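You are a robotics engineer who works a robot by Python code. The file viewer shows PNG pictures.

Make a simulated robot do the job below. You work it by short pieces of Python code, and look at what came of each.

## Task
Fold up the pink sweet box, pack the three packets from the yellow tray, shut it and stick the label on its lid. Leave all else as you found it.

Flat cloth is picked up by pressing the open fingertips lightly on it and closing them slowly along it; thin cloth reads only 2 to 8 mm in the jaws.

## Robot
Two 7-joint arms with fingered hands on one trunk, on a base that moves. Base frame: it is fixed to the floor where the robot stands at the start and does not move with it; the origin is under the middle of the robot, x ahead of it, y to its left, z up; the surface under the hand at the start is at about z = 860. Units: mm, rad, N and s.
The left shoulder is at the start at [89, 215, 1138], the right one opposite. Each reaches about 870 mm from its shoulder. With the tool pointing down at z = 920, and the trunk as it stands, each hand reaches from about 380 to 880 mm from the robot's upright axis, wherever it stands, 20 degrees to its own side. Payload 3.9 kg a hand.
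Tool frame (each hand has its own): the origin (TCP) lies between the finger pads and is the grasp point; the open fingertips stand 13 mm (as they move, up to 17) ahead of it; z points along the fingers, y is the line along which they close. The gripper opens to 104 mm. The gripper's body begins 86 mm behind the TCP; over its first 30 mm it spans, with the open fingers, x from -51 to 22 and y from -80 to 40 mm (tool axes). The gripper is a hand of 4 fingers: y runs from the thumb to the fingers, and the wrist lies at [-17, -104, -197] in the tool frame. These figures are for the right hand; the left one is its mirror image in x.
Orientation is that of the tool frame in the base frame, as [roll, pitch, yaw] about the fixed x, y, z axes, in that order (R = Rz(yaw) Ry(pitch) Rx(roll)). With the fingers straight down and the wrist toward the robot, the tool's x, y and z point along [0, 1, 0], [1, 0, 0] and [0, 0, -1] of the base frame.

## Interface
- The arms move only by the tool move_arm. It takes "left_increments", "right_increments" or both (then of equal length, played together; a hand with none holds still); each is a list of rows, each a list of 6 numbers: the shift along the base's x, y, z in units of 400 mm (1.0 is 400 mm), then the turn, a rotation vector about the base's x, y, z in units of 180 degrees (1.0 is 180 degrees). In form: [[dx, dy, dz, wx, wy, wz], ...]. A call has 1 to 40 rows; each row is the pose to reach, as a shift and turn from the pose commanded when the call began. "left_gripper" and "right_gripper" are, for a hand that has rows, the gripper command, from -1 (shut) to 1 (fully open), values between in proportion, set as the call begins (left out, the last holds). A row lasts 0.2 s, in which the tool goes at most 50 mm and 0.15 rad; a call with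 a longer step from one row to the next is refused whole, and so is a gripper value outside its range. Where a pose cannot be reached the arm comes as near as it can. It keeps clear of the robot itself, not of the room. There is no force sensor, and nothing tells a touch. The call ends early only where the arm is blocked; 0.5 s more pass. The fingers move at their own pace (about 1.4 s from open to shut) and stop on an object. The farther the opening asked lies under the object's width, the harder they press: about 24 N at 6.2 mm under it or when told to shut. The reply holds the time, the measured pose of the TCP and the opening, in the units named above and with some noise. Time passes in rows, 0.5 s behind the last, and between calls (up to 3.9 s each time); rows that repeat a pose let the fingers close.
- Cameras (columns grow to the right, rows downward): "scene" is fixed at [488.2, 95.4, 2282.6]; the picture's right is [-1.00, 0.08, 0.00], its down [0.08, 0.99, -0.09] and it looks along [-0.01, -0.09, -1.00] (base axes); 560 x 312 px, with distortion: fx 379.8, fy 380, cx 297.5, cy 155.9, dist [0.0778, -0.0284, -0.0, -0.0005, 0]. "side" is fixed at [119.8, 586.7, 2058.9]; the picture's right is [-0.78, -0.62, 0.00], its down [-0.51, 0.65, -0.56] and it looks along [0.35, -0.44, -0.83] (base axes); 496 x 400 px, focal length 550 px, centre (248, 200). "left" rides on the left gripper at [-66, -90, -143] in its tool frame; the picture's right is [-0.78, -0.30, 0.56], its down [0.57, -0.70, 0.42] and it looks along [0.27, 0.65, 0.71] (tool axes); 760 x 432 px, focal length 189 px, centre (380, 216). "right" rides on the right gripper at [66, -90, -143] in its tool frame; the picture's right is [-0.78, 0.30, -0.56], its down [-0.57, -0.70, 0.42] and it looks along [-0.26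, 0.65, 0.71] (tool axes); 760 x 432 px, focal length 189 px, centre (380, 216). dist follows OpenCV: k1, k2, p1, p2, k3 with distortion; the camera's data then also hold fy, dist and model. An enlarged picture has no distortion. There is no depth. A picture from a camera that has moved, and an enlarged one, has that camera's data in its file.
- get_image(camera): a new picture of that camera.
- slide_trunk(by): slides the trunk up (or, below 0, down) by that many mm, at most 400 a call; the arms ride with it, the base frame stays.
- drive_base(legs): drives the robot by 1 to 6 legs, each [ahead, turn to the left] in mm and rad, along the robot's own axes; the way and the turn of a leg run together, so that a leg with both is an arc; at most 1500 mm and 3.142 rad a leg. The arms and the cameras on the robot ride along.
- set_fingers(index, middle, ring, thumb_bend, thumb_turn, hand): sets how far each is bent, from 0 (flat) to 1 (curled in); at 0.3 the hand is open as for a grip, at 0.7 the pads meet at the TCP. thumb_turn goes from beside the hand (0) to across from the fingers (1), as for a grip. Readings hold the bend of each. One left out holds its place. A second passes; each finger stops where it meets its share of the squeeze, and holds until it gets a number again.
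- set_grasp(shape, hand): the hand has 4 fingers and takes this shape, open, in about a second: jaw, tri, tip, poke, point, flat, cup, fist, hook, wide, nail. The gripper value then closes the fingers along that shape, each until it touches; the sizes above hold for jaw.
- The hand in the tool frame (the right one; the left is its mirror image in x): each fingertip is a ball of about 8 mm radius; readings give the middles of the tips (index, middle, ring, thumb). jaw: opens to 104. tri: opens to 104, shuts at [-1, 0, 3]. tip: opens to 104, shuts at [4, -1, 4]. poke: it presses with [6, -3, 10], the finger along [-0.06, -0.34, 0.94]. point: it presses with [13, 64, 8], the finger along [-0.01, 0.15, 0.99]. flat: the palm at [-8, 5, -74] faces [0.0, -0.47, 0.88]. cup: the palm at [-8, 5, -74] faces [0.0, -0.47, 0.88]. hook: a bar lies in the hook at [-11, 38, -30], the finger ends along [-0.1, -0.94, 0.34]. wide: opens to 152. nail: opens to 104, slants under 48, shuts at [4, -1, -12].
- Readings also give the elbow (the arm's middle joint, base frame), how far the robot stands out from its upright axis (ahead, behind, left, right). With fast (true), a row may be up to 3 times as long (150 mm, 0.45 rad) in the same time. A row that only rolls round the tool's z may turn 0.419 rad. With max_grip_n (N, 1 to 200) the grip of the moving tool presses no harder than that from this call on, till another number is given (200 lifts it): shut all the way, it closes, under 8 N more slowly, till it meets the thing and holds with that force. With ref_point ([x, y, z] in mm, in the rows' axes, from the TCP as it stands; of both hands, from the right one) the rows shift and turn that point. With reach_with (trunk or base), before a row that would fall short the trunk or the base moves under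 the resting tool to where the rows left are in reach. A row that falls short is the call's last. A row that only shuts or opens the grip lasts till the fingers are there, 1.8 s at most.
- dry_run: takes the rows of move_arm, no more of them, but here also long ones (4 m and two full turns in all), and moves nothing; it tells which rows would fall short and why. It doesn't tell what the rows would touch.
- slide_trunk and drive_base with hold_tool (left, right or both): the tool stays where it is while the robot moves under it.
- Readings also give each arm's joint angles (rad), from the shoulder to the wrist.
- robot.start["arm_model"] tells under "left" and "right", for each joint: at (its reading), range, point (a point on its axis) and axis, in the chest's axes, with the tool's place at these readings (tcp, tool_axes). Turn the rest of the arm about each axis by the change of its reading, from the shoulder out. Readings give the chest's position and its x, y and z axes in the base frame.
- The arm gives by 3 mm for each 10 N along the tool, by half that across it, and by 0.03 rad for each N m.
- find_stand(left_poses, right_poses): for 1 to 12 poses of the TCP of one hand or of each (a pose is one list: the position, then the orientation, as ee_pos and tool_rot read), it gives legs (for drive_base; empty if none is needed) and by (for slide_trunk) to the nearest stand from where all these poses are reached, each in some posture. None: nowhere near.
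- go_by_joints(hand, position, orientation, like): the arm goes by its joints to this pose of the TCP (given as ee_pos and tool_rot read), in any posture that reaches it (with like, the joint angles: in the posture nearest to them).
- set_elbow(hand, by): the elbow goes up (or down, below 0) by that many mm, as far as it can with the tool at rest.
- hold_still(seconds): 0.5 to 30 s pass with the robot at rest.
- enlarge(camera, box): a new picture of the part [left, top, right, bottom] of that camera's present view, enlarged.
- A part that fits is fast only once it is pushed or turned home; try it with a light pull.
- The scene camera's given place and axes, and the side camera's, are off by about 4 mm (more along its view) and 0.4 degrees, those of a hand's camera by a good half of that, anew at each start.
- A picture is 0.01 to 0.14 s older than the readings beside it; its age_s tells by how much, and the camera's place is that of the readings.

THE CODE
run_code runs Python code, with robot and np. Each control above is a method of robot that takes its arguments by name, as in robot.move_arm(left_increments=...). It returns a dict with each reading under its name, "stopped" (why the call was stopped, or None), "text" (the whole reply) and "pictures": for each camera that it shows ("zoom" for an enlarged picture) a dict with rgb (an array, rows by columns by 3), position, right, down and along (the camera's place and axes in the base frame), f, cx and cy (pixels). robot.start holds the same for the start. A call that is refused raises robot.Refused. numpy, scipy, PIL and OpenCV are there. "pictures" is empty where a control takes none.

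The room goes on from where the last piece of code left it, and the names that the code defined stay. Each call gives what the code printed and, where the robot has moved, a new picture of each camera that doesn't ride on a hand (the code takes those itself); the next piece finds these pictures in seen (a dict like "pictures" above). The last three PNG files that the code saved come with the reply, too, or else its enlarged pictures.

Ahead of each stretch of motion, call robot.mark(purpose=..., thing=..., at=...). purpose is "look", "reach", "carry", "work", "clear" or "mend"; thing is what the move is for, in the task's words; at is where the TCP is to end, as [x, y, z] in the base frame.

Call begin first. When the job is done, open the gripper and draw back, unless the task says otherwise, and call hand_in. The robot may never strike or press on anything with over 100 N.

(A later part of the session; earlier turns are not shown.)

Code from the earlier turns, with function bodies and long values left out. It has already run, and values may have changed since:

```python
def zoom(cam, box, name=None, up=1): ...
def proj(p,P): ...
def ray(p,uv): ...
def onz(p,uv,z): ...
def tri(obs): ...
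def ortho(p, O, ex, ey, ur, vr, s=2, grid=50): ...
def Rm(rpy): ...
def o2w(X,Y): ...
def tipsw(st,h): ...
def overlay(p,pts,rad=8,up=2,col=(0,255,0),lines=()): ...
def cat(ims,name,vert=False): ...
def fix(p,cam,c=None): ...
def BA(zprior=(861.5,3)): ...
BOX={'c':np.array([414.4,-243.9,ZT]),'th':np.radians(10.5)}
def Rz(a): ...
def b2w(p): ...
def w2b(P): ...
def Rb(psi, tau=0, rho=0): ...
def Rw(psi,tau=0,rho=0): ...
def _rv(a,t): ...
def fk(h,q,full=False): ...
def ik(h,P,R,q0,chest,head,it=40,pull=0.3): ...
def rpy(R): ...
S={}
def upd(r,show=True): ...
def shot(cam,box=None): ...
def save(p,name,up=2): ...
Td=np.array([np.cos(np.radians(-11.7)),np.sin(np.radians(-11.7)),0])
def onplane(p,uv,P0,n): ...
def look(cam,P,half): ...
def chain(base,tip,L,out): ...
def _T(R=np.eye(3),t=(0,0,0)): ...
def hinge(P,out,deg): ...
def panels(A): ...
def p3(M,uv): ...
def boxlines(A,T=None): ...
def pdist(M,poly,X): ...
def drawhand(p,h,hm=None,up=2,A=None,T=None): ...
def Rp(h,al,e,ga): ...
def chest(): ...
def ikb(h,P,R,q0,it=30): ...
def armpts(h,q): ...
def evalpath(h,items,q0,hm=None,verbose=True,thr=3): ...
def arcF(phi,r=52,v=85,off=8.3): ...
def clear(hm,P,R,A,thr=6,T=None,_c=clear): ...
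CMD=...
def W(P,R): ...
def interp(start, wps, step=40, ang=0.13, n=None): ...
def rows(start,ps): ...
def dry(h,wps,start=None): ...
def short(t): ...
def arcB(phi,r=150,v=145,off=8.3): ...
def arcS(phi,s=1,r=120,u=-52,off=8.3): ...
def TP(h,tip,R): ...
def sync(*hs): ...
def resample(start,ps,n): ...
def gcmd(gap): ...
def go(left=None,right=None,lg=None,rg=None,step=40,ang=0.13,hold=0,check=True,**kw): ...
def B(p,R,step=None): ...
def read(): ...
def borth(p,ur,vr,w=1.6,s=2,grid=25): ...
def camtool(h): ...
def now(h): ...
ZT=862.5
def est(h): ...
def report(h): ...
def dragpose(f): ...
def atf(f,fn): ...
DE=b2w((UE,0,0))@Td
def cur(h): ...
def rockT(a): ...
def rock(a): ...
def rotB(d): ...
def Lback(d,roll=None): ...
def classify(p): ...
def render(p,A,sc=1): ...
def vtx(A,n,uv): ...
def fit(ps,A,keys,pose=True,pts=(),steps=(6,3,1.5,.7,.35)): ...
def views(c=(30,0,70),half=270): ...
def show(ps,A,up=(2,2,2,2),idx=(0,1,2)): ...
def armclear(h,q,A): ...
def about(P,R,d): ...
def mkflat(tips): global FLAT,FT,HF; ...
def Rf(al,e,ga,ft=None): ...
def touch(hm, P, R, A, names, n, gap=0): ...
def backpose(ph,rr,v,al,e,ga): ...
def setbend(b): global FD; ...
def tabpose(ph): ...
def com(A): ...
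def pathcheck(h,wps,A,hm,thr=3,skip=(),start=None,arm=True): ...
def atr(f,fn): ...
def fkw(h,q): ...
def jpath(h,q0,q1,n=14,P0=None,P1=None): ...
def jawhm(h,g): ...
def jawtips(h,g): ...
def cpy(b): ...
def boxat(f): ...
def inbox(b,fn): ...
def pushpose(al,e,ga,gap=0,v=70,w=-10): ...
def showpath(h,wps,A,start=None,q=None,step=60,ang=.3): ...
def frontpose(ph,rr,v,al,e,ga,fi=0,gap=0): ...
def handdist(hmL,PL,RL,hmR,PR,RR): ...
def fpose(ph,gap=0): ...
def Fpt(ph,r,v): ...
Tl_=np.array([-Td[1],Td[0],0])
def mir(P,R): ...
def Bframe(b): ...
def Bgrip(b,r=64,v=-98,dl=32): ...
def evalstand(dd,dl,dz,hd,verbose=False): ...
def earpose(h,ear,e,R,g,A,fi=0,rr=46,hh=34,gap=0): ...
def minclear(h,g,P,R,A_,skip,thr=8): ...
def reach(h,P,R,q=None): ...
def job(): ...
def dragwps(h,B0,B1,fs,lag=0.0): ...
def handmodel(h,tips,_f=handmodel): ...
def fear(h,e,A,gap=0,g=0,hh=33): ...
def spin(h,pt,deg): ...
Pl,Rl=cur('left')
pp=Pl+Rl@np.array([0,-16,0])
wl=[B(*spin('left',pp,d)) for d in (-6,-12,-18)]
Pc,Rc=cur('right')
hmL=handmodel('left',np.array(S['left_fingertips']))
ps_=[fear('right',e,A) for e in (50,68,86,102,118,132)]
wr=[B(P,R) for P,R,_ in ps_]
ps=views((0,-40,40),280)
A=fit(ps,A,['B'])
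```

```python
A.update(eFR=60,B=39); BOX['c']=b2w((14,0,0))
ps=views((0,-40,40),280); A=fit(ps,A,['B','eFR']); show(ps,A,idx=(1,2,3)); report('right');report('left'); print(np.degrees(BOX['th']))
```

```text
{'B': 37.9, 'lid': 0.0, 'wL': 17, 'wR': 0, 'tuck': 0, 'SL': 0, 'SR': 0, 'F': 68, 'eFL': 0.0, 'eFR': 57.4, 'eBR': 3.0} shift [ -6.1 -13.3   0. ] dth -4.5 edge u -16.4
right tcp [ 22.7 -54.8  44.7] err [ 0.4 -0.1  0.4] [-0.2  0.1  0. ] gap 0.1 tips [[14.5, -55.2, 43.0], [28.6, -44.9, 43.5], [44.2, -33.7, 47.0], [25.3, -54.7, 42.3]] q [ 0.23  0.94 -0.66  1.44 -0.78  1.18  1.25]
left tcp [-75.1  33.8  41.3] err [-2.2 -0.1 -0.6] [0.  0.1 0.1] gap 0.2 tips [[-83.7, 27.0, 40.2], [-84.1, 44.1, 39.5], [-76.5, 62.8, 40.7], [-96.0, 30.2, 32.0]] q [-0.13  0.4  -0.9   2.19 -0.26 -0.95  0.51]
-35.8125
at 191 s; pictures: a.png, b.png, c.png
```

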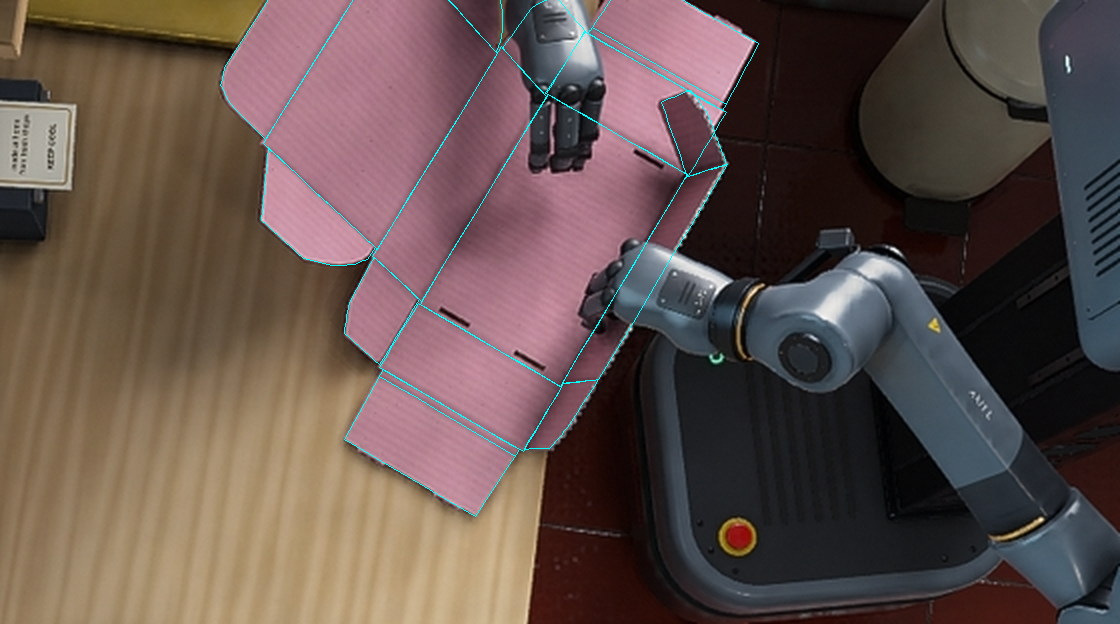

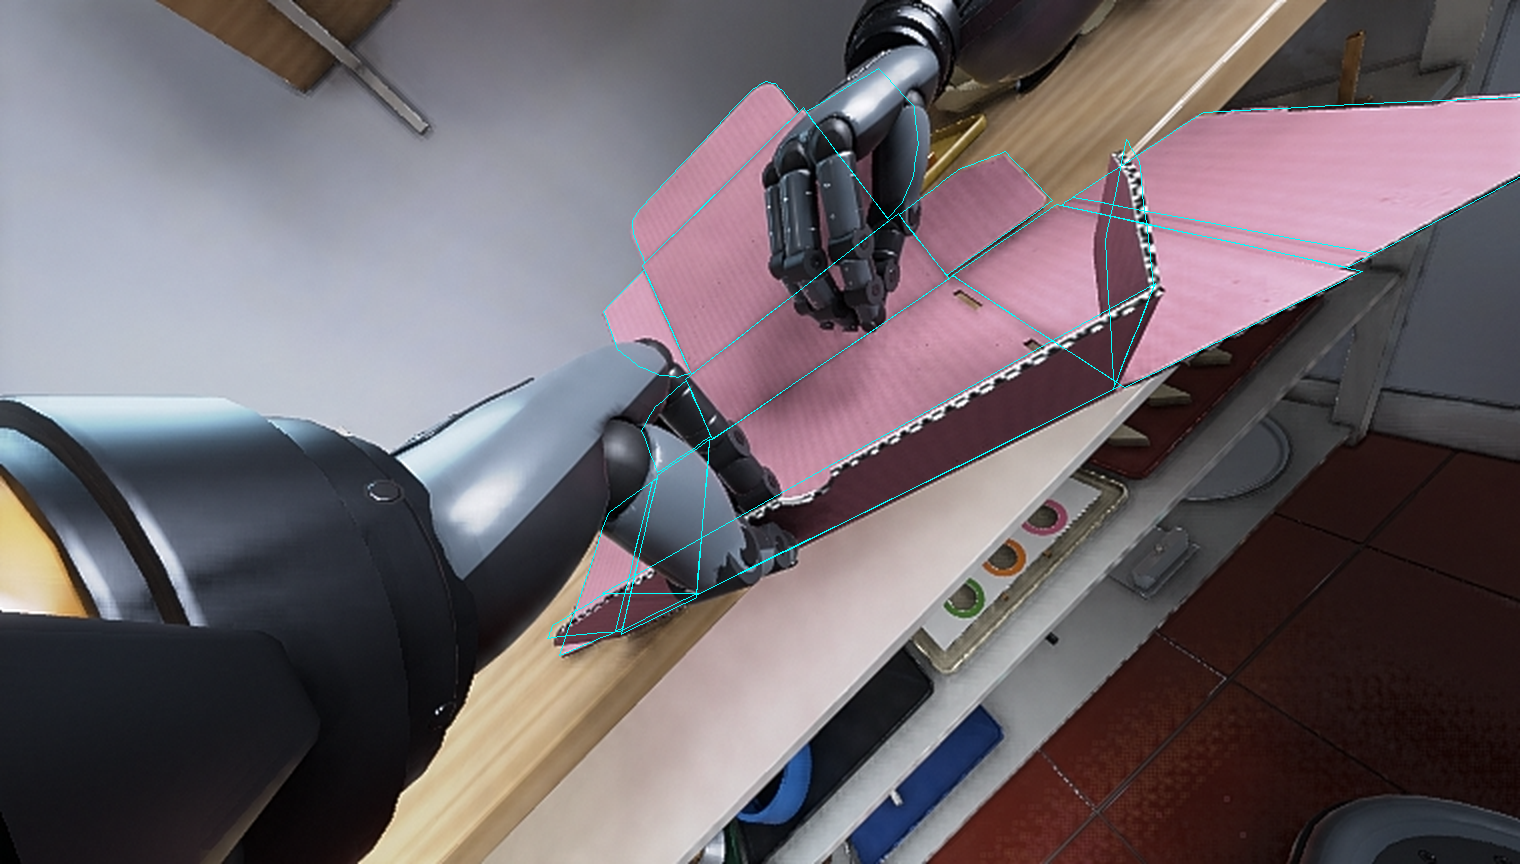

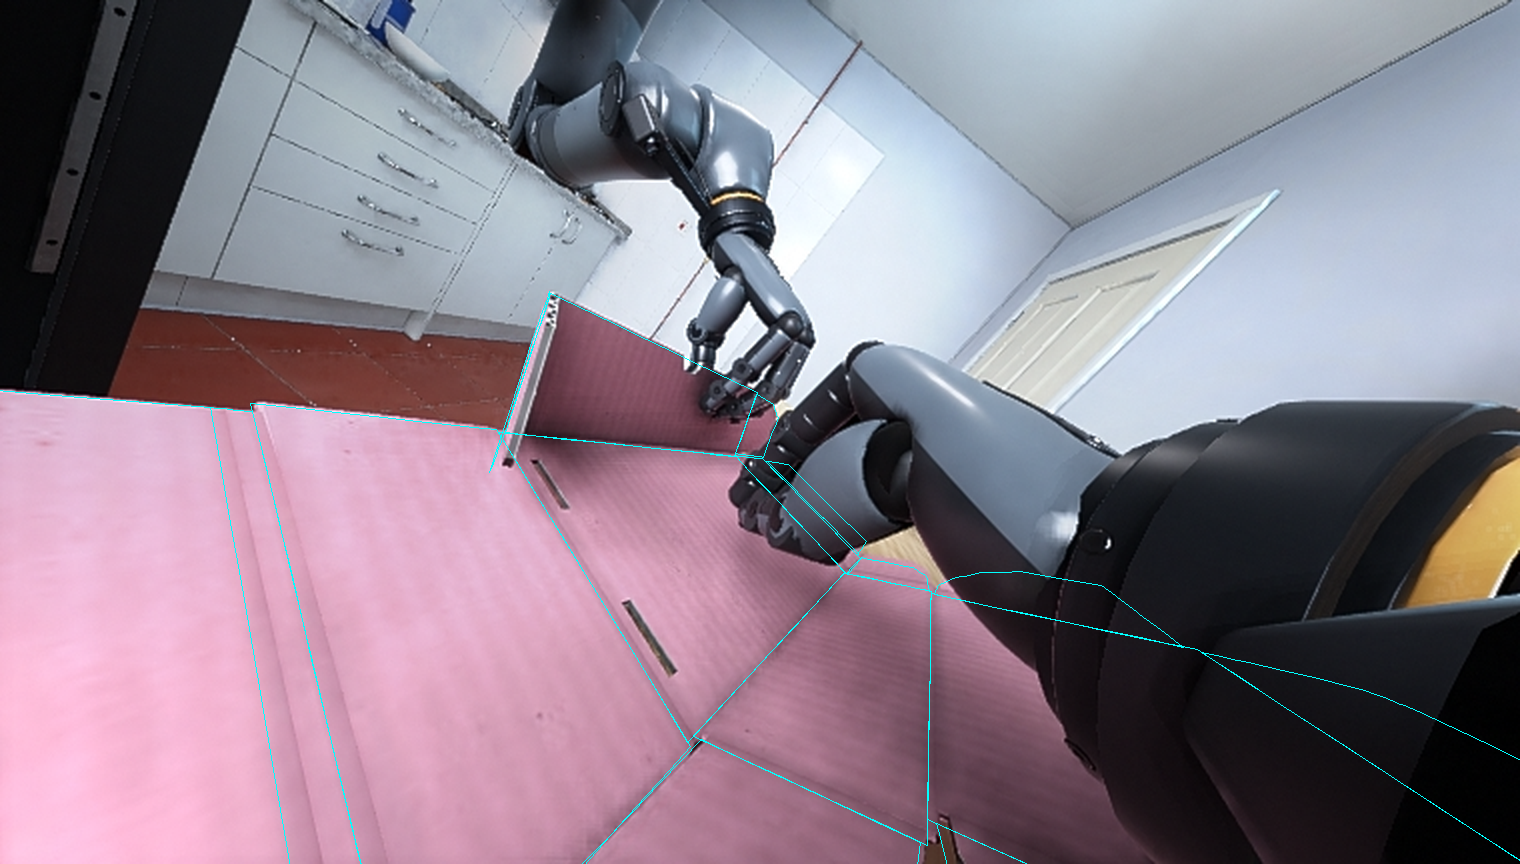

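```python
Pl,Rl=cur('left'); pp=Pl+Rl@np.array([0,-16,0]); pw=b2w(pp)
def spun(deg): return {'c':pw+Rz(np.radians(deg))@(BOX['c']-pw),'th':BOX['th']+np.radians(deg)}
B1=spun(17); print(B1, inbox(B1,lambda:[round(463-b2w(vv)@Td) for vv in ((94,-182,0),(75,-256,0))]))
def tpose(e,b,R,rr=54,hh=42,gap=0,h='right'):
    ear='eBR' if h=='right' else 'eBL'
    return earpose(h,ear,e,R,104,dict(A,B=b),3,rr,hh,gap)
def job():
  for psi,tau,rho in [(75,58,0),(75,65,0),(85,62,0),(75,62,-15),(75,62,15)]:
    print(psi,tau,rho); q=np.array(S['right_joint angles'])
    for e,b,rr,hh in ((0,38,58,48),(15,52,56,42),(50,55,52,38),(90,42,48,38),(125,30,46,38)):
        P,R,A_=tpose(e,b,Rb(psi,tau,rho),rr,hh); q,er,m,el=ikb('right',P,R,q,30)
        print('  ',e,b,(P+R@jawtips('right',104)[3]).round(),round(er),round(m,2),q.round(1),clear(jawhm('right',104),P,R,A_,4))
inbox(B1,job)
```

```text
{'c': array([ 244.09, -372.73,  862.5 ]), 'th': np.float64(-0.3283400655314332)} [78, 106]
75 58 0
   0 38 [ 129. -170.    7.] 0 0.96 [ 0.1  0.7 -0.4  1.2 -0.4  1.   1. ] {'th2-eBR': 0.1, 'th3-eBR': 4.0, 'th3-table': -0.9}
   15 52 [ 104. -172.   30.] 0 1.04 [-0.   0.8 -0.3  1.4 -0.4  1.   1. ] {'th2-eBR': 0.0, 'th3-eBR': 2.2}
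   50 55 [  68. -153.   52.] 0 0.93 [-0.1  0.8 -0.3  1.6 -0.4  0.9  1. ] {'th2-eBR': 0.0, 'th3-eBR': 0.3}
   90 42 [  70. -121.   62.] 0 0.89 [-0.1  0.8 -0.4  1.6 -0.4  0.8  1.1] {'th3-eBR': -0.0}
   125 30 [ 85. -93.  57.] 0 0.95 [ 0.   0.7 -0.4  1.6 -0.4  0.7  1.1] {'th3-eBR': -0.0}
75 65 0
   0 38 [ 128. -170.    9.] 0 0.85 [ 0.1  0.7 -0.4  1.1 -0.3  1.2  0.9] {'th2-eBR': 0.0, 'th3-eBR': 3.1, 'th3-table': 1.0}
   15 52 [ 103. -171.   31.] 0 0.93 [-0.   0.7 -0.3  1.3 -0.3  1.1  0.9] {'th2-eBR': 0.1, 'th3-eBR': 2.3}
   50 55 [  67. -152.   52.] 0 0.98 [-0.1  0.7 -0.3  1.5 -0.3  1.   0.9] {'th2-eBR': 1.8, 'th3-eBR': -0.0}
   90 42 [  70. -121.   62.] 0 0.94 [-0.1  0.7 -0.3  1.6 -0.3  0.9  1. ] {'th3-eBR': 0.0}
   125 30 [ 85. -93.  57.] 0 1.0 [-0.   0.7 -0.4  1.5 -0.3  0.9  0.9] {'th3-eBR': 0.0}
85 62 0
   0 38 [ 126. -170.   11.] 0 0.7 [ 0.2  0.7 -0.5  1.  -0.3  1.3  1. ] {'th2-eBR': 0.1, 'th3-eBR': 2.3, 'th3-table': 3.2}
   15 52 [ 101. -171.   32.] 0 0.79 [ 0.1  0.8 -0.4  1.2 -0.3  1.2  1. ] {'th2-eBR': 0.1, 'th3-eBR': 2.3}
   50 55 [  67. -152.   52.] 0 0.91 [-0.   0.8 -0.4  1.4 -0.3  1.1  1. ] {'th2-eBR': 2.7, 'th3-eBR': 0.0}
   90 42 [  70. -121.   62.] 0 0.99 [ 0.   0.8 -0.4  1.5 -0.3  1.   1. ] {'th3-eBR': 0.0}
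   125 30 [ 85. -93.  57.] 0 1.01 [ 0.1  0.8 -0.5  1.4 -0.3  1.   1. ] {'th3-eBR': 0.0}
75 62 -15
   0 38 [ 132. -170.    4.] 0 0.88 [ 0.1  0.7 -0.3  1.2 -0.4  1.1  0.7] {'th1-eBR': 2.9, 'th2-eBR': 0.1, 'th3-table': -4.1}
   15 52 [ 106. -172.   29.] 0 0.95 [-0.1  0.7 -0.3  1.4 -0.4  1.1  0.7] {'th2-eBR': 0.1, 'th3-eBR': 2.5}
   50 55 [  68. -153.   51.] 0 0.92 [-0.2  0.7 -0.3  1.6 -0.4  0.9  0.8] {'th2-eBR': 0.0, 'th3-eBR': 1.3}
   90 42 [  70. -121.   62.] 0 0.88 [-0.1  0.7 -0.3  1.6 -0.4  0.9  0.8] {'th3-eBR': 0.0}
   125 30 [ 85. -93.  57.] 0 0.94 [-0.   0.7 -0.4  1.6 -0.5  0.8  0.8] {'th3-eBR': -0.0}
75 62 15
   0 38 [ 125. -170.   13.] 0 0.92 [ 0.1  0.7 -0.4  1.1 -0.3  1.1  1.2] {'th2-eBR': 0.1, 'th3-eBR': 2.3, 'ring2-wR': 2.3, 'ring3-wR': -2.5}
   15 52 [ 100. -170.   33.] 0 1.0 [ 0.   0.8 -0.4  1.3 -0.3  1.   1.2] {'th2-eBR': 0.1, 'th3-eBR': 2.1, 'ring1-wR': 3.8, 'ring2-wR': -5.9, 'ring3-wR': -8.1}
   50 55 [  67. -152.   52.] 0 1.01 [-0.1  0.8 -0.3  1.5 -0.3  0.9  1.2] {'th2-eBR': 3.8, 'th3-eBR': 0.0}
   90 42 [  70. -121.   62.] 0 0.97 [-0.   0.7 -0.4  1.5 -0.3  0.8  1.2] {'th3-eBR': -0.0}
   125 30 [ 85. -93.  57.] 0 1.04 [ 0.   0.7 -0.4  1.5 -0.3  0.8  1.2] {'th3-eBR': 0.0}
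at 191 s; pictures: none, as the robot has not moved
```

```python
RT=Rb(80,65,-3); TH=jawtips('right',104)[3]
Pc,Rc=cur('right')
wr=[B(Pc+[-5,-15,65],Rc)]+inbox(B1,lambda:[B(np.array([70,-215,85])-RT@TH,Rb(85,58,-3)),B(np.array([118,-212,22])-RT@TH,RT)])
pr=interp(CMD['right'],wr,40,.14); n=len(pr); fs=np.clip((np.arange(1,n+1)-2)/(n-3),0,1)
wl=[B(*spin('left',pp,17*f)) for f in fs]
for i,(p,f) in enumerate(zip(pr,fs)):
    g=min(104,8+i*10); print(i,[inbox(spun(17*f*k),lambda:clear(jawhm('right',g),w2b(p[0]),Rz(-BOX['th'])@p[1],A,12)) for k in(1,0.6)])
print(short(dry('right',wr)))
```

```text
0 [{}, {}]
1 [{}, {}]
2 [{}, {}]
3 [{}, {}]
4 [{}, {}]
5 [{}, {}]
6 [{}, {}]
7 [{}, {}]
8 [{}, {}]
every row is in reach
at 191 s; pictures: scene, side
```

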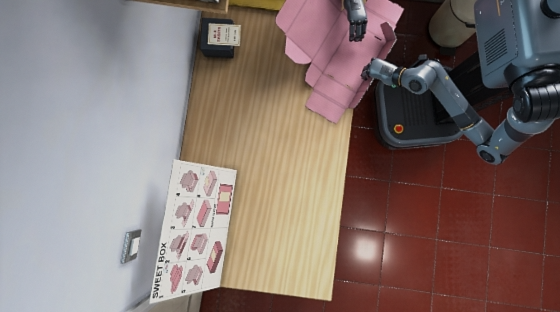

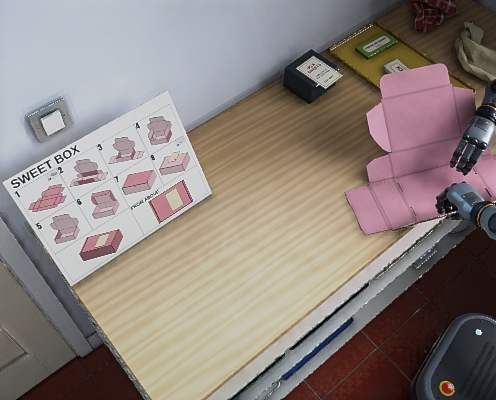

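```python
robot.mark(purpose='reach',thing='right back ear of the sweet box',at=wr[-1][0].tolist())
go(left=wl,right=pr,rg=104,step=50,ang=.15,check=False)
BOX.update(cpy(B1))
ps=views((0,-40,40),280); A=fit(ps,A,['B','eFR']); show(ps,A,idx=(1,2,3)); report('right');report('left'); print(np.degrees(BOX['th']),S['right_fingertips'])
```

```text
STOPPED stopped in row 9 (right hand): the arm was blocked; the commanded pose is now the measured one t: 193.8
left_ee_pos: [184.2, -315.0, 904.8]
left_tool_rot: [2.855, 0.002, 1.349]
left_finger_gap: 0.2
left_shape: jaw
left_bend: [0.75, 0.74, 0.72, 0.6, 1.0]
left_fingertips: [[-5.5, -11.0, -2.1], [10.8, -7.4, 0.3], [29.0, 1.5, 1.1], [-0.6, -23.6, 3.0]]
left_joint angles: [-0.234, 0.215, -0.916, 2.1, -0.616, -1.04, 0.721]
left_elbow: [-223.4, -45.9, 989.4]
right_ee_pos: [293.0, -588.1, 952.3]
right_tool_rot: [2.012, 0.065, 2.652]
right_finger_gap: 103.9
right_shape: jaw
right_bend: [0.3, 0.3, 0.3, 0.3, 0.97]
right_fingertips: [[11.6, 58.8, 3.1], [-10.3, 59.5, 3.7], [-34.8, 59.8, 0.1], [0.2, -59.8, 1.2]]
right_joint angles: [0.068, 0.782, -0.335, 1.143, -0.314, 1.304, 0.944]
right_elbow: [-113.9, -728.3, 1060.1]
left joints allow a turn about the tool's z of: [5.76, -0.524]
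right joints allow a turn about the tool's z of: [4.712, -6.283]
trunk travel left (down, up): [-723.0, 217.0]
robot x, y, heading: [-236.2, -309.4, 0.01]
stands out: [577.0, 240.0, 334.0, 541.0]
chest position: [-235.9, -308.9, 1270.4]
chest axes: [[1.0, 0.0087, 0.0006], [-0.0087, 1.0, -0.0001], [-0.0006, 0.0001, 1.0]]
stopped in row 9 (right hand): the arm was blocked; the commanded pose is now the measured one
t 193.8 rows 9
left tcp [-76.5  39.   41.9] err [-2.5  0.6 -0.1] [ 0.1 -0.4 -0. ] gap 0.2 tips [[-84.6, 29.6, 40.8], [-87.2, 46.2, 39.5], [-86.3, 66.4, 41.2], [-96.3, 29.9, 32.3]] q [-0.23  0.22 -0.92  2.1  -0.62 -1.04  0.72]
right tcp [ 171.3 -118.8   90.5] err [-3.3 -1.6 13.9] [-0.2 -0.8  0.7] gap 103.9 tips [[152.7, -93.2, 141.5], [174.2, -89.4, 143.3], [198.8, -89.2, 146.7], [177.9, -142.6, 36.0]] q [ 0.07  0.78 -0.34  1.14 -0.31  1.3   0.94]
{'B': 37.9, 'lid': 0.0, 'wL': 17, 'wR': 0, 'tuck': 0, 'SL': 0, 'SR': 0, 'F': 68, 'eFL': 0.0, 'eFR': 58.8, 'eBR': 3.0} shift [-3.6 -8.4  0. ] dth -6.09 edge u -28.0
right tcp [ 137.7 -166.    90.5] err [-3.6 -0.9 13.9] [-0.3 -0.7  0.7] gap 103.9 tips [[124.3, -137.3, 141.5], [146.1, -137.6, 143.3], [170.3, -142.1, 146.7], [139.7, -190.6, 36.0]] q [ 0.07  0.78 -0.34  1.14 -0.31  1.3   0.94]
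left tcp [-75.8  35.9  41.9] err [-2.4  1.1 -0.1] [-0.  -0.4 -0. ] gap 0.2 tips [[-85.5, 28.2, 40.8], [-84.9, 45.0, 39.5], [-80.2, 64.6, 41.2], [-97.0, 30.7, 32.3]] q [-0.23  0.22 -0.92  2.1  -0.62 -1.04  0.72]
-24.899999999999995 [[11.6, 58.8, 3.1], [-10.3, 59.5, 3.7], [-34.8, 59.8, 0.1], [0.2, -59.8, 1.2]]
at 194 s; pictures: scene, side, a.png, b.png, c.png
```

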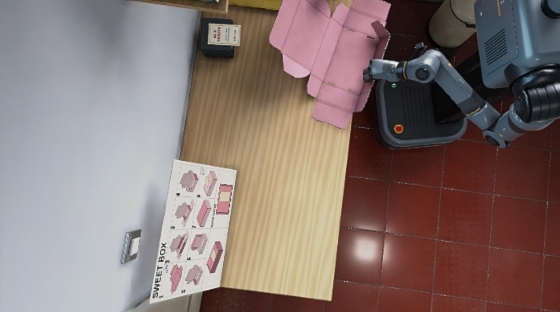

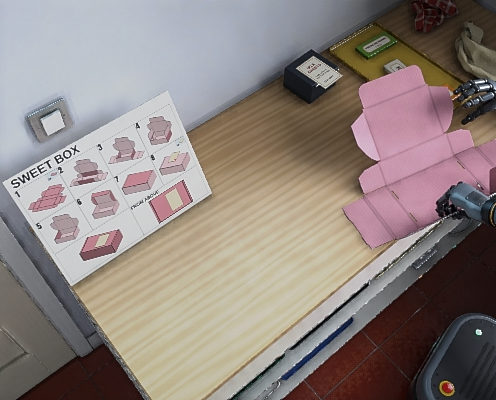

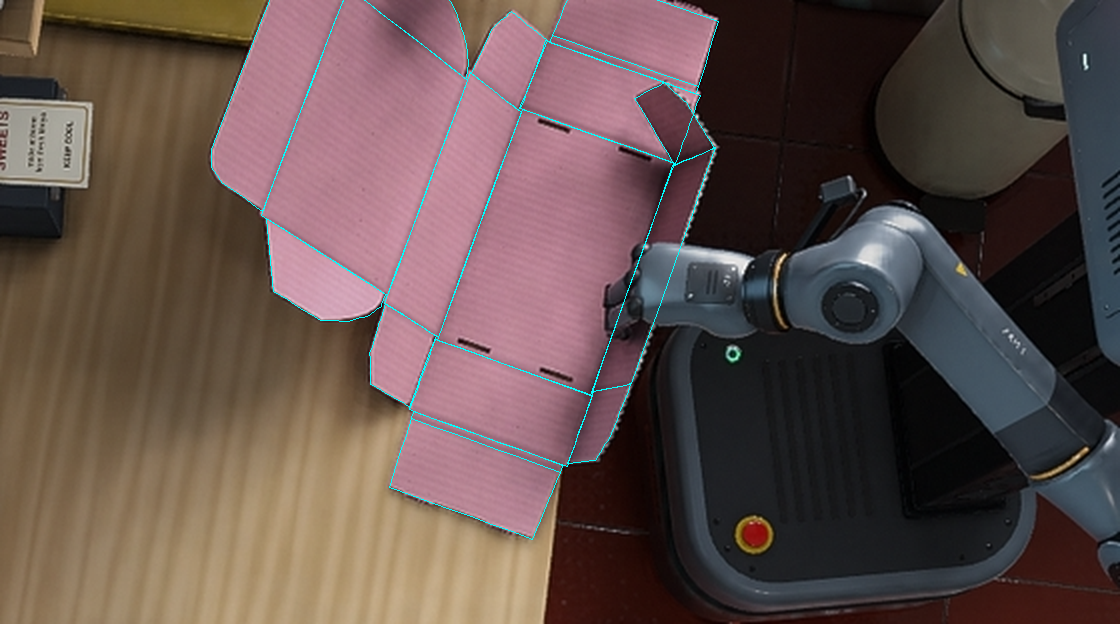

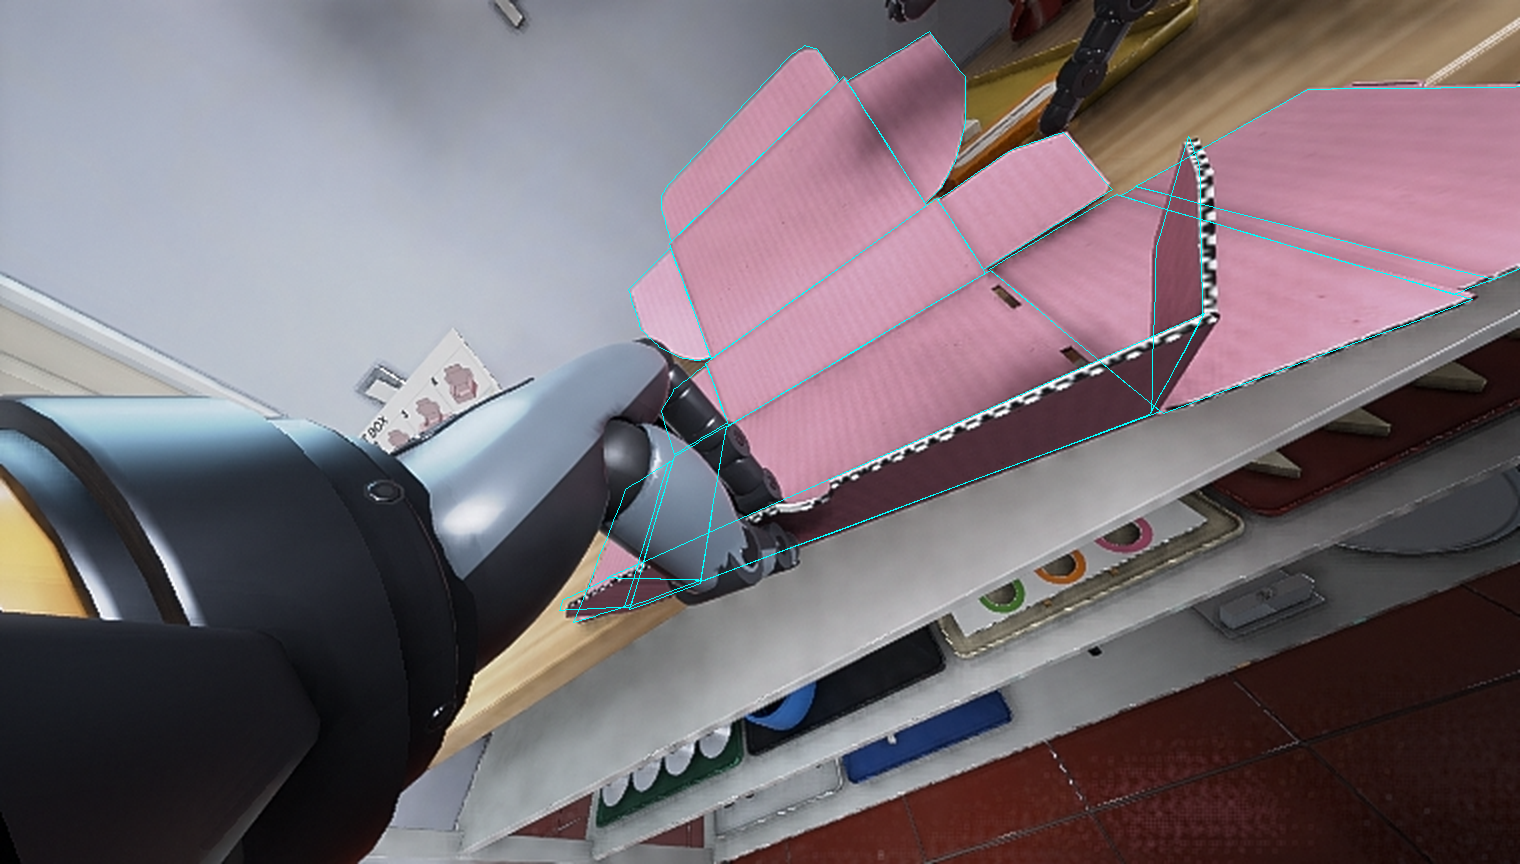

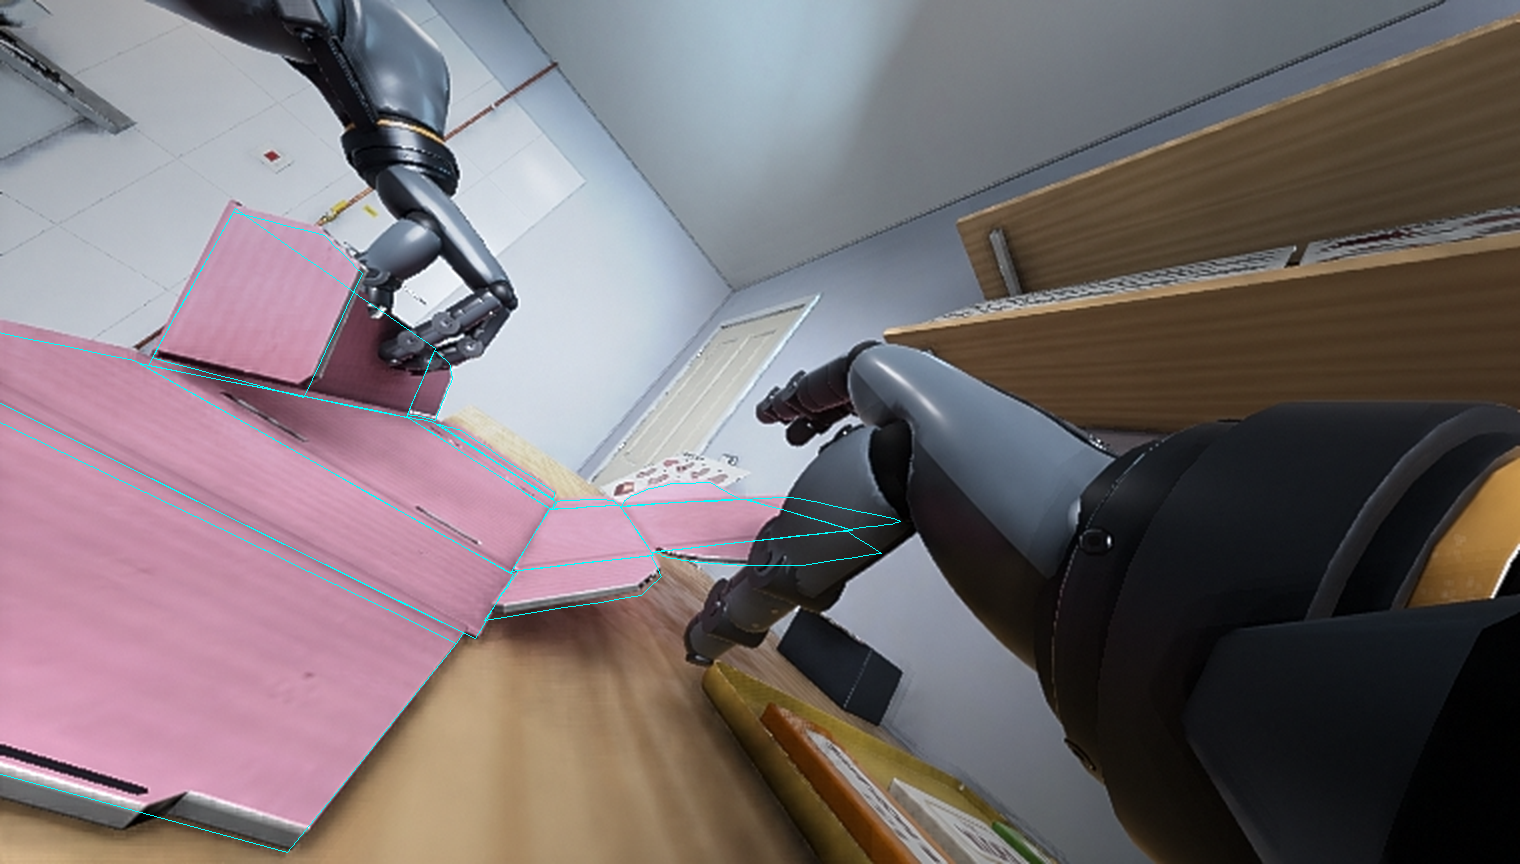

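```python
sync('right')
def joints(h,q=None):
    q=np.array(S[h+'_joint angles']) if q is None else q; ch,hd=chest(); t,R,J=fk(h,q); Rc=Rz(hd)
    return [(ch+Rc@p,Rc@a) for p,a in J],ch+Rc@t,Rc@R
for h in('right','left'):
    J,t,R=joints(h)
    for i in (3,4,5,6): print(h,i+1,J[i][0].round(),J[i][1].round(2),'tool',((J[i][0]-t)@R).round(),(J[i][1]@R).round(2))
J,t,R=joints('left'); wc=J[5][0]
ims=[]
for cam,half in(('scene',130),('right',150),('side',130)):
    try:
        p=look(cam,wc,half); L=[np.array([J[i][0]-J[i][1]*50,J[i][0]+J[i][1]*50]) for i in(5,6)]+[np.array([J[4][0],J[5][0]])]
        ims.append(overlay(p,[J[5][0],J[6][0],J[5][0]+J[5][1]*50,J[6][0]+J[6][1]*50],rad=4,up=2,lines=L)); ims[-1].save(cam+'.png')
    except Exception as e: print(cam,e)
```

```text
right 4 [-115. -727. 1061.] [ 0.3  -0.66  0.69] tool [ 286.  -18. -340.] [-0.62  0.4  -0.67]
right 5 [ -28. -755.  995.] [ 0.89 -0.05 -0.45] tool [ 200.  -76. -294.] [-0.78 -0.29  0.55]
right 6 [ 203. -792.  942.] [ 0.39 -0.4   0.83] tool [ -17. -104. -197.] [-0.59  0.65 -0.49]
right 7 [ 228. -745.  953.] [0.45 0.87 0.2 ] tool [ -17.  -71. -153.] [0.  0.6 0.8]
left 4 [-222.  -48.  987.] [-0.75 -0.66  0.04] tool [ 169. -413. -206.] [-0.81 -0.55 -0.21]
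left 5 [-148. -134.  981.] [-0.65  0.73 -0.22] tool [ 102. -328. -175.] [ 0.57 -0.82 -0.01]
left 6 [  36. -263. 1064.] [-0.55 -0.65 -0.53] tool [  17. -105. -197.] [-0.75 -0.53  0.4 ]
left 7 [  79. -273. 1031.] [-0.78  0.18  0.6 ] tool [  17.  -71. -153.] [ 0.  -0.6 -0.8]
at 194 s; pictures: scene.png, right.png, side.png
```

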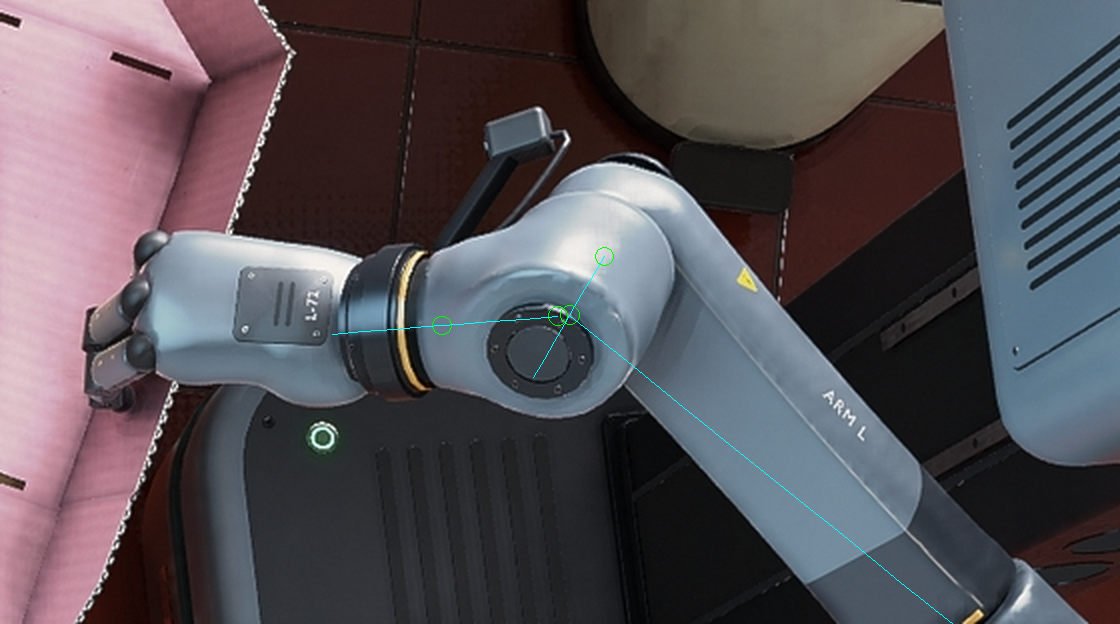

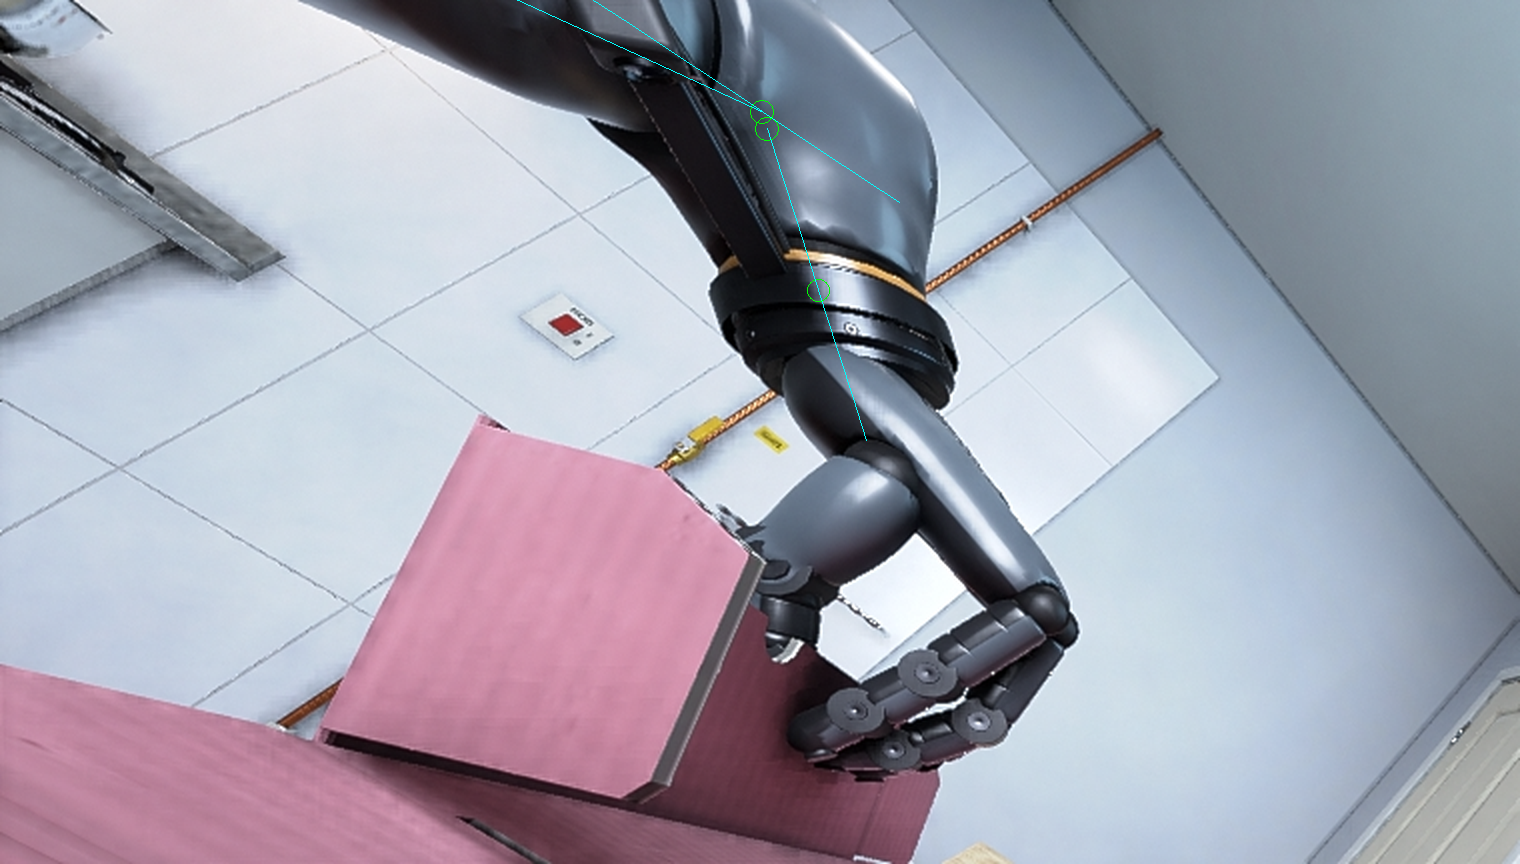

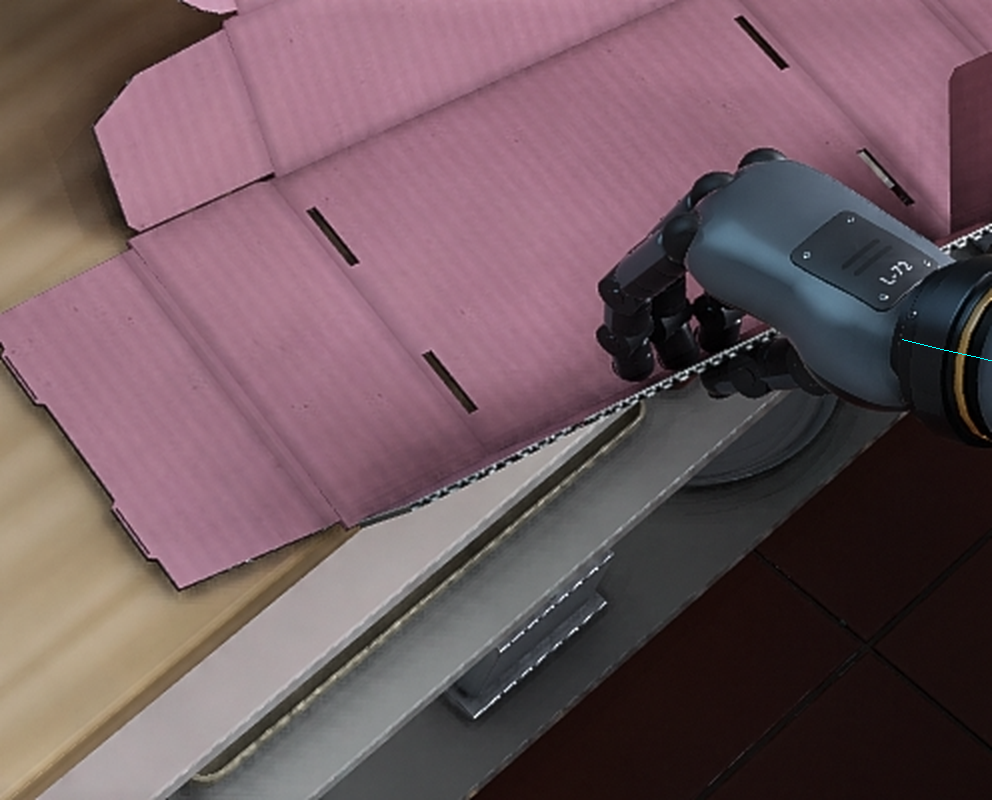

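```python
def hgt(X):
    d=X@Td; l=X@Tl_; z=np.full(len(X),-500.)
    z[d>DE-30]=0; z[(d>440)&(l<-465)]=30; z[(d>735)&(l<-280)&(l>-450)]=85; z[(l<-800)&(d>DE-30)]=45
    return z
def armtable(h,q):
    X=armpts(h,q); J,t,R=joints(h,q); s=1 if h=='right' else -1
    X=np.vstack([X,J[5][0]+s*J[5][1]*22]); r_=np.full(len(X),39.); r_[9:11]=46; r_[-1]=44
    m=np.array([1 if h=='right' else -1,1,1]); X=np.vstack([X,t+R@(np.array([72,-97,-155])*m)]); r_=np.append(r_,26)
    return round(float((X[:,2]-ZT-r_-hgt(X)).min()))
print(armtable('right',np.array(S['right_joint angles'])))
def armrun(h,ps,q=None):
    q=np.array(S[h+'_joint angles']) if q is None else q; ch,hd=chest(); o=[]
    for P,R in ps:
        q,e,m,el=ik(h,P,R,q,ch,hd,it=14); o.append((armtable(h,q),round(m,2),round(e)))
    return o,q
_go=go
def go(left=None,right=None,mincl=10,**kw):
    for h,w in(('left',left),('right',right)):
        if w is not None:
            o,q=armrun(h,interp(CMD[h],w,40,0.2)); cl=[x[0] for x in o]; print(h,'arm over table',min(cl),'margin',min(x[1] for x in o))
            if min(cl)<mincl and min(cl)<armtable(h,np.array(S[h+'_joint angles']))-1: raise RuntimeError(str(o))
    r=_go(left=left,right=right,**kw)
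    if r['stopped']: sync()
    return r
def Hrot(b,pitch,dl):
    a,y=Bframe(b); d=np.radians(dl); z=np.array([0,1.,0]); R=np.stack([np.cross(y,z),y,z],1)
    return _rv(y,-d)@_rv(R[:,0],-np.radians(pitch))@R
R=Hrot(38,20,15); print(R.round(2),Bframe(38))
for pitch,dl in [(0,0),(10,0),(10,20),(0,25),(-10,25)]:
    print(pitch,dl); q=np.array(S['right_joint angles'])
    for e,b,rr,hh in ((0,38,58,36),(15,52,56,28),(50,55,52,22),(90,42,48,22),(125,30,46,22)):
        P,R,A_=earpose('right','eBR',e,Hrot(38,pitch,dl),104,dict(A,B=b),2,rr,hh); q,er,m,el=ikb('right',P,R,q,30)
        print('  ',e,b,(P+R@jawtips('right',104)[2]).round(),round(er),round(m,2),q.round(1),armtable('right',q),clear(jawhm('right',104),P,R,A_,3))
```

```text
-10
[[ 0.76  0.65  0.02]
 [ 0.26 -0.33  0.91]
 [ 0.59 -0.69 -0.42]] (array([0.79, 0.  , 0.62]), array([ 0.62,  0.  , -0.79]))
0 0
   0 38 [ 108. -170.   15.] 0 0.41 [-0.   1.6 -0.8  2.1  1.1  0.2  2.3] 111 {'middle2-eBR': 1.4, 'middle3-eBR': 1.7, 'ring2-eBR': 0.1, 'ring3-eBR': 0.4}
   15 52 [  86. -168.   27.] 0 0.3 [-0.2  1.6 -0.7  2.2  1.4  0.2  2.1] 191 {'ring2-eBR': 1.4, 'ring3-eBR': -0.0}
   50 55 [  58. -152.   39.] 0 0.19 [-0.2  1.7 -0.6  2.3  1.9  0.2  1.6] 202 {'middle3-eBR': 1.7, 'ring3-eBR': 0.0}
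   90 42 [  58. -124.   51.] 0 0.16 [ 0.4  1.7 -1.   2.4  2.3  0.2  1.4] 215 {'index3-eBR': 2.4, 'middle3-eBR': 0.0}
   125 30 [ 71. -93.  49.] 0 0.21 [ 0.9  1.6 -1.6  2.3  2.4  0.3  1.3] 213 {'middle3-eBR': -0.0, 'ring3-eBR': 1.1}
10 0
   0 38 [ 111. -170.   12.] 0 0.34 [-0.4  1.  -0.2  2.2  0.9 -0.4  2.2] 195 {'middle2-eBR': 1.9, 'ring2-eBR': 0.0, 'ring3-eBR': 1.5}
   15 52 [  87. -169.   26.] 0 0.24 [-0.5  0.8 -0.1  2.3  0.9 -0.6  2.1] 209 {'ring2-eBR': 0.1, 'ring3-eBR': 1.1}
   50 55 [  58. -152.   39.] 0 0.13 [-0.5  0.6 -0.1  2.4  0.8 -0.8  2. ] 222 {'middle3-eBR': 2.2, 'ring3-eBR': -0.0}
   90 42 [  58. -124.   51.] 0 0.11 [-0.5  0.5 -0.1  2.4  0.7 -0.9  2. ] 234 {'index3-eBR': 2.3, 'middle3-eBR': 0.0}
   125 30 [ 71. -94.  50.] 0 0.18 [-0.4  0.3 -0.1  2.3  0.6 -1.   1.9] 232 {'middle3-eBR': 0.0, 'ring3-eBR': 1.4}
10 20
   0 38 [ 111. -170.   11.] 0 0.35 [ 0.2  1.6 -0.9  2.2  1.1 -0.2  2.2] 164 {'middle2-eBR': 1.7, 'ring2-eBR': 0.0, 'ring3-eBR': 1.9}
   15 52 [  87. -169.   26.] 0 0.26 [-0.1  1.6 -0.5  2.3  1.1 -0.3  2.2] 180 {'middle2-eBR': 1.5, 'ring2-eBR': 0.0, 'ring3-eBR': 1.1}
   50 55 [  61. -157.   36.] 0 0.17 [-0.3  1.4 -0.3  2.3  1.  -0.5  2.2] 193 {'index3-eBR': 0.0, 'middle3-eBR': 1.7}
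   90 42 [  58. -139.   51.] 0 0.14 [-0.3  1.2 -0.2  2.4  1.  -0.7  2.1] 207 {'index3-eBR': 0.0}
   125 30 [ 69. -99.  53.] 0 0.19 [-0.2  0.9 -0.2  2.3  0.9 -1.   2.1] 207 {'index3-eBR': 1.1, 'middle3-eBR': 0.0}
0 25
   0 38 [ 109. -170.   14.] 0 0.13 [ 1.4  1.6 -2.3  1.9  0.5  0.4  2.9] 140 {'middle2-eBR': 1.1, 'middle3-eBR': 1.6, 'ring2-eBR': 0.0, 'ring3-eBR': 1.3}
   15 52 [  86. -168.   27.] 0 0.12 [ 1.5  1.7 -2.4  2.   0.5  0.3  2.9] 159 {'middle2-eBR': 2.5, 'middle3-eBR': 1.2, 'ring2-eBR': 2.1, 'ring3-eBR': -0.0}
   50 55 [  63. -159.   35.] 0 0.14 [ 1.5  1.7 -2.4  2.1  0.5  0.2  2.9] 180 {'index3-eBR': 0.0}
   90 42 [  58. -143.   51.] 0 0.11 [ 1.6  1.7 -2.5  2.2  0.5  0.2  2.9] 196 {'index3-eBR': 0.0}
   125 30 [  68. -101.   54.] 0 0.21 [ 1.6  1.6 -2.4  2.2  1.1  0.1  2.4] 195 {'index3-eBR': 0.1, 'middle3-eBR': 0.5}
-10 25
   0 38 [ 107. -170.   16.] 0 0.03 [ 1.3  1.5 -2.3  1.8  0.4  0.6  3. ] 118 {'middle2-eBR': 1.2, 'middle3-eBR': 0.0, 'ring2-eBR': 0.6, 'ring3-eBR': 0.6}
   15 52 [  86. -168.   27.] 0 0.02 [ 1.3  1.6 -2.3  1.9  0.4  0.6  3. ] 128 {'middle3-eBR': 0.7, 'ring3-eBR': -0.0}
   50 55 [  63. -159.   35.] 0 0.02 [ 1.3  1.7 -2.3  2.   0.4  0.5  3. ] 144 {'index3-eBR': 0.0, 'middle3-eBR': 2.9}
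   90 42 [  58. -143.   51.] 0 0.0 [ 1.4  1.7 -2.3  2.   0.4  0.5  3. ] 159 {'index3-eBR': 0.0}
   125 30 [  69. -100.   53.] 0 0.09 [ 1.5  1.5 -2.4  2.   0.6  0.4  2.9] 158 {'index3-eBR': 0.1, 'middle3-eBR': 0.2}
at 194 s; pictures: none, as the robot has not moved
```

```python
def handtable(h,hm,P,R):
    X=hm[1]@R.T+P; d=X@Td; l=X@Tl_; z=np.full(len(X),-500.); z[d>DE-8]=0; z[(d>455)&(l<-480)]=28; z[(d>735)&(l<-290)&(l>-440)]=80
    return round(float((X[:,2]-ZT-hm[2]-z).min()))
RHk=Hrot(38,10,4); JR=jawtips('right',104)
Ppre=np.array([110,-205,20])-RHk@JR[2]
q0=np.array(S['right_joint angles']); q1,e,m,el=ikb('right',Ppre,RHk,np.array([-0.4,1.0,-0.2,2.2,0.9,-0.4,2.2]),40); print(q1.round(2),e,m)
wr=jpath('right',q0,q1,14,CMD['right'][0],b2w(Ppre)); wr[-1]=B(Ppre,RHk)
wr=[(P+Rz(BOX['th'])@(np.array([-10,-25,45])*np.sin(np.pi*((i+1)/14)**0.8)),R) for i,(P,R) in enumerate(wr)]
for P,R in wr: print(w2b(P).round(),handtable('right',jawhm('right',104),P,R),clear(jawhm('right',104),w2b(P),Rz(-BOX['th'])@R,A,15))
print(armrun('right',wr)); print(short(dry('right',wr)))
```

```text
[-0.48  1.12 -0.07  2.19  1.18 -0.47  1.96] 2.7785627701343027e-13 0.3233641050172631
[ 154. -183.  124.] 60 {}
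[ 170. -199.  150.] 81 {}
[ 184. -215.  171.] 98 {}
[ 197. -229.  187.] 112 {}
[ 206. -241.  196.] 124 {}
[ 213. -250.  200.] 133 {}
[ 216. -255.  198.] 140 {}
[ 215. -257.  191.] 141 {}
[ 210. -254.  179.] 116 {}
[ 200. -248.  163.] 89 {}
[ 185. -238.  145.] 60 {}
[ 163. -225.  126.] 53 {}
[ 135. -209.  106.] 34 {}
[ 101. -192.   88.] 12 {'ring3-table': 12.4}
([(16, np.float64(0.84), 0), (38, np.float64(0.97), 0), (56, np.float64(1.02), 0), (72, np.float64(0.97), 0), (85, np.float64(0.92), 0), (96, np.float64(0.85), 0), (105, np.float64(0.79), 0), (113, np.float64(0.73), 0), (120, np.float64(0.67), 0), (135, np.float64(0.6), 0), (150, np.float64(0.53), 0), (150, np.float64(0.46), 0), (152, np.float64(0.39), 0), (147, np.float64(0.33), 0)], array([-0.47,  1.32, -0.18,  2.19,  1.12, -0.28,  2.14]))
every row is in reach
at 194 s; pictures: scene, side
```

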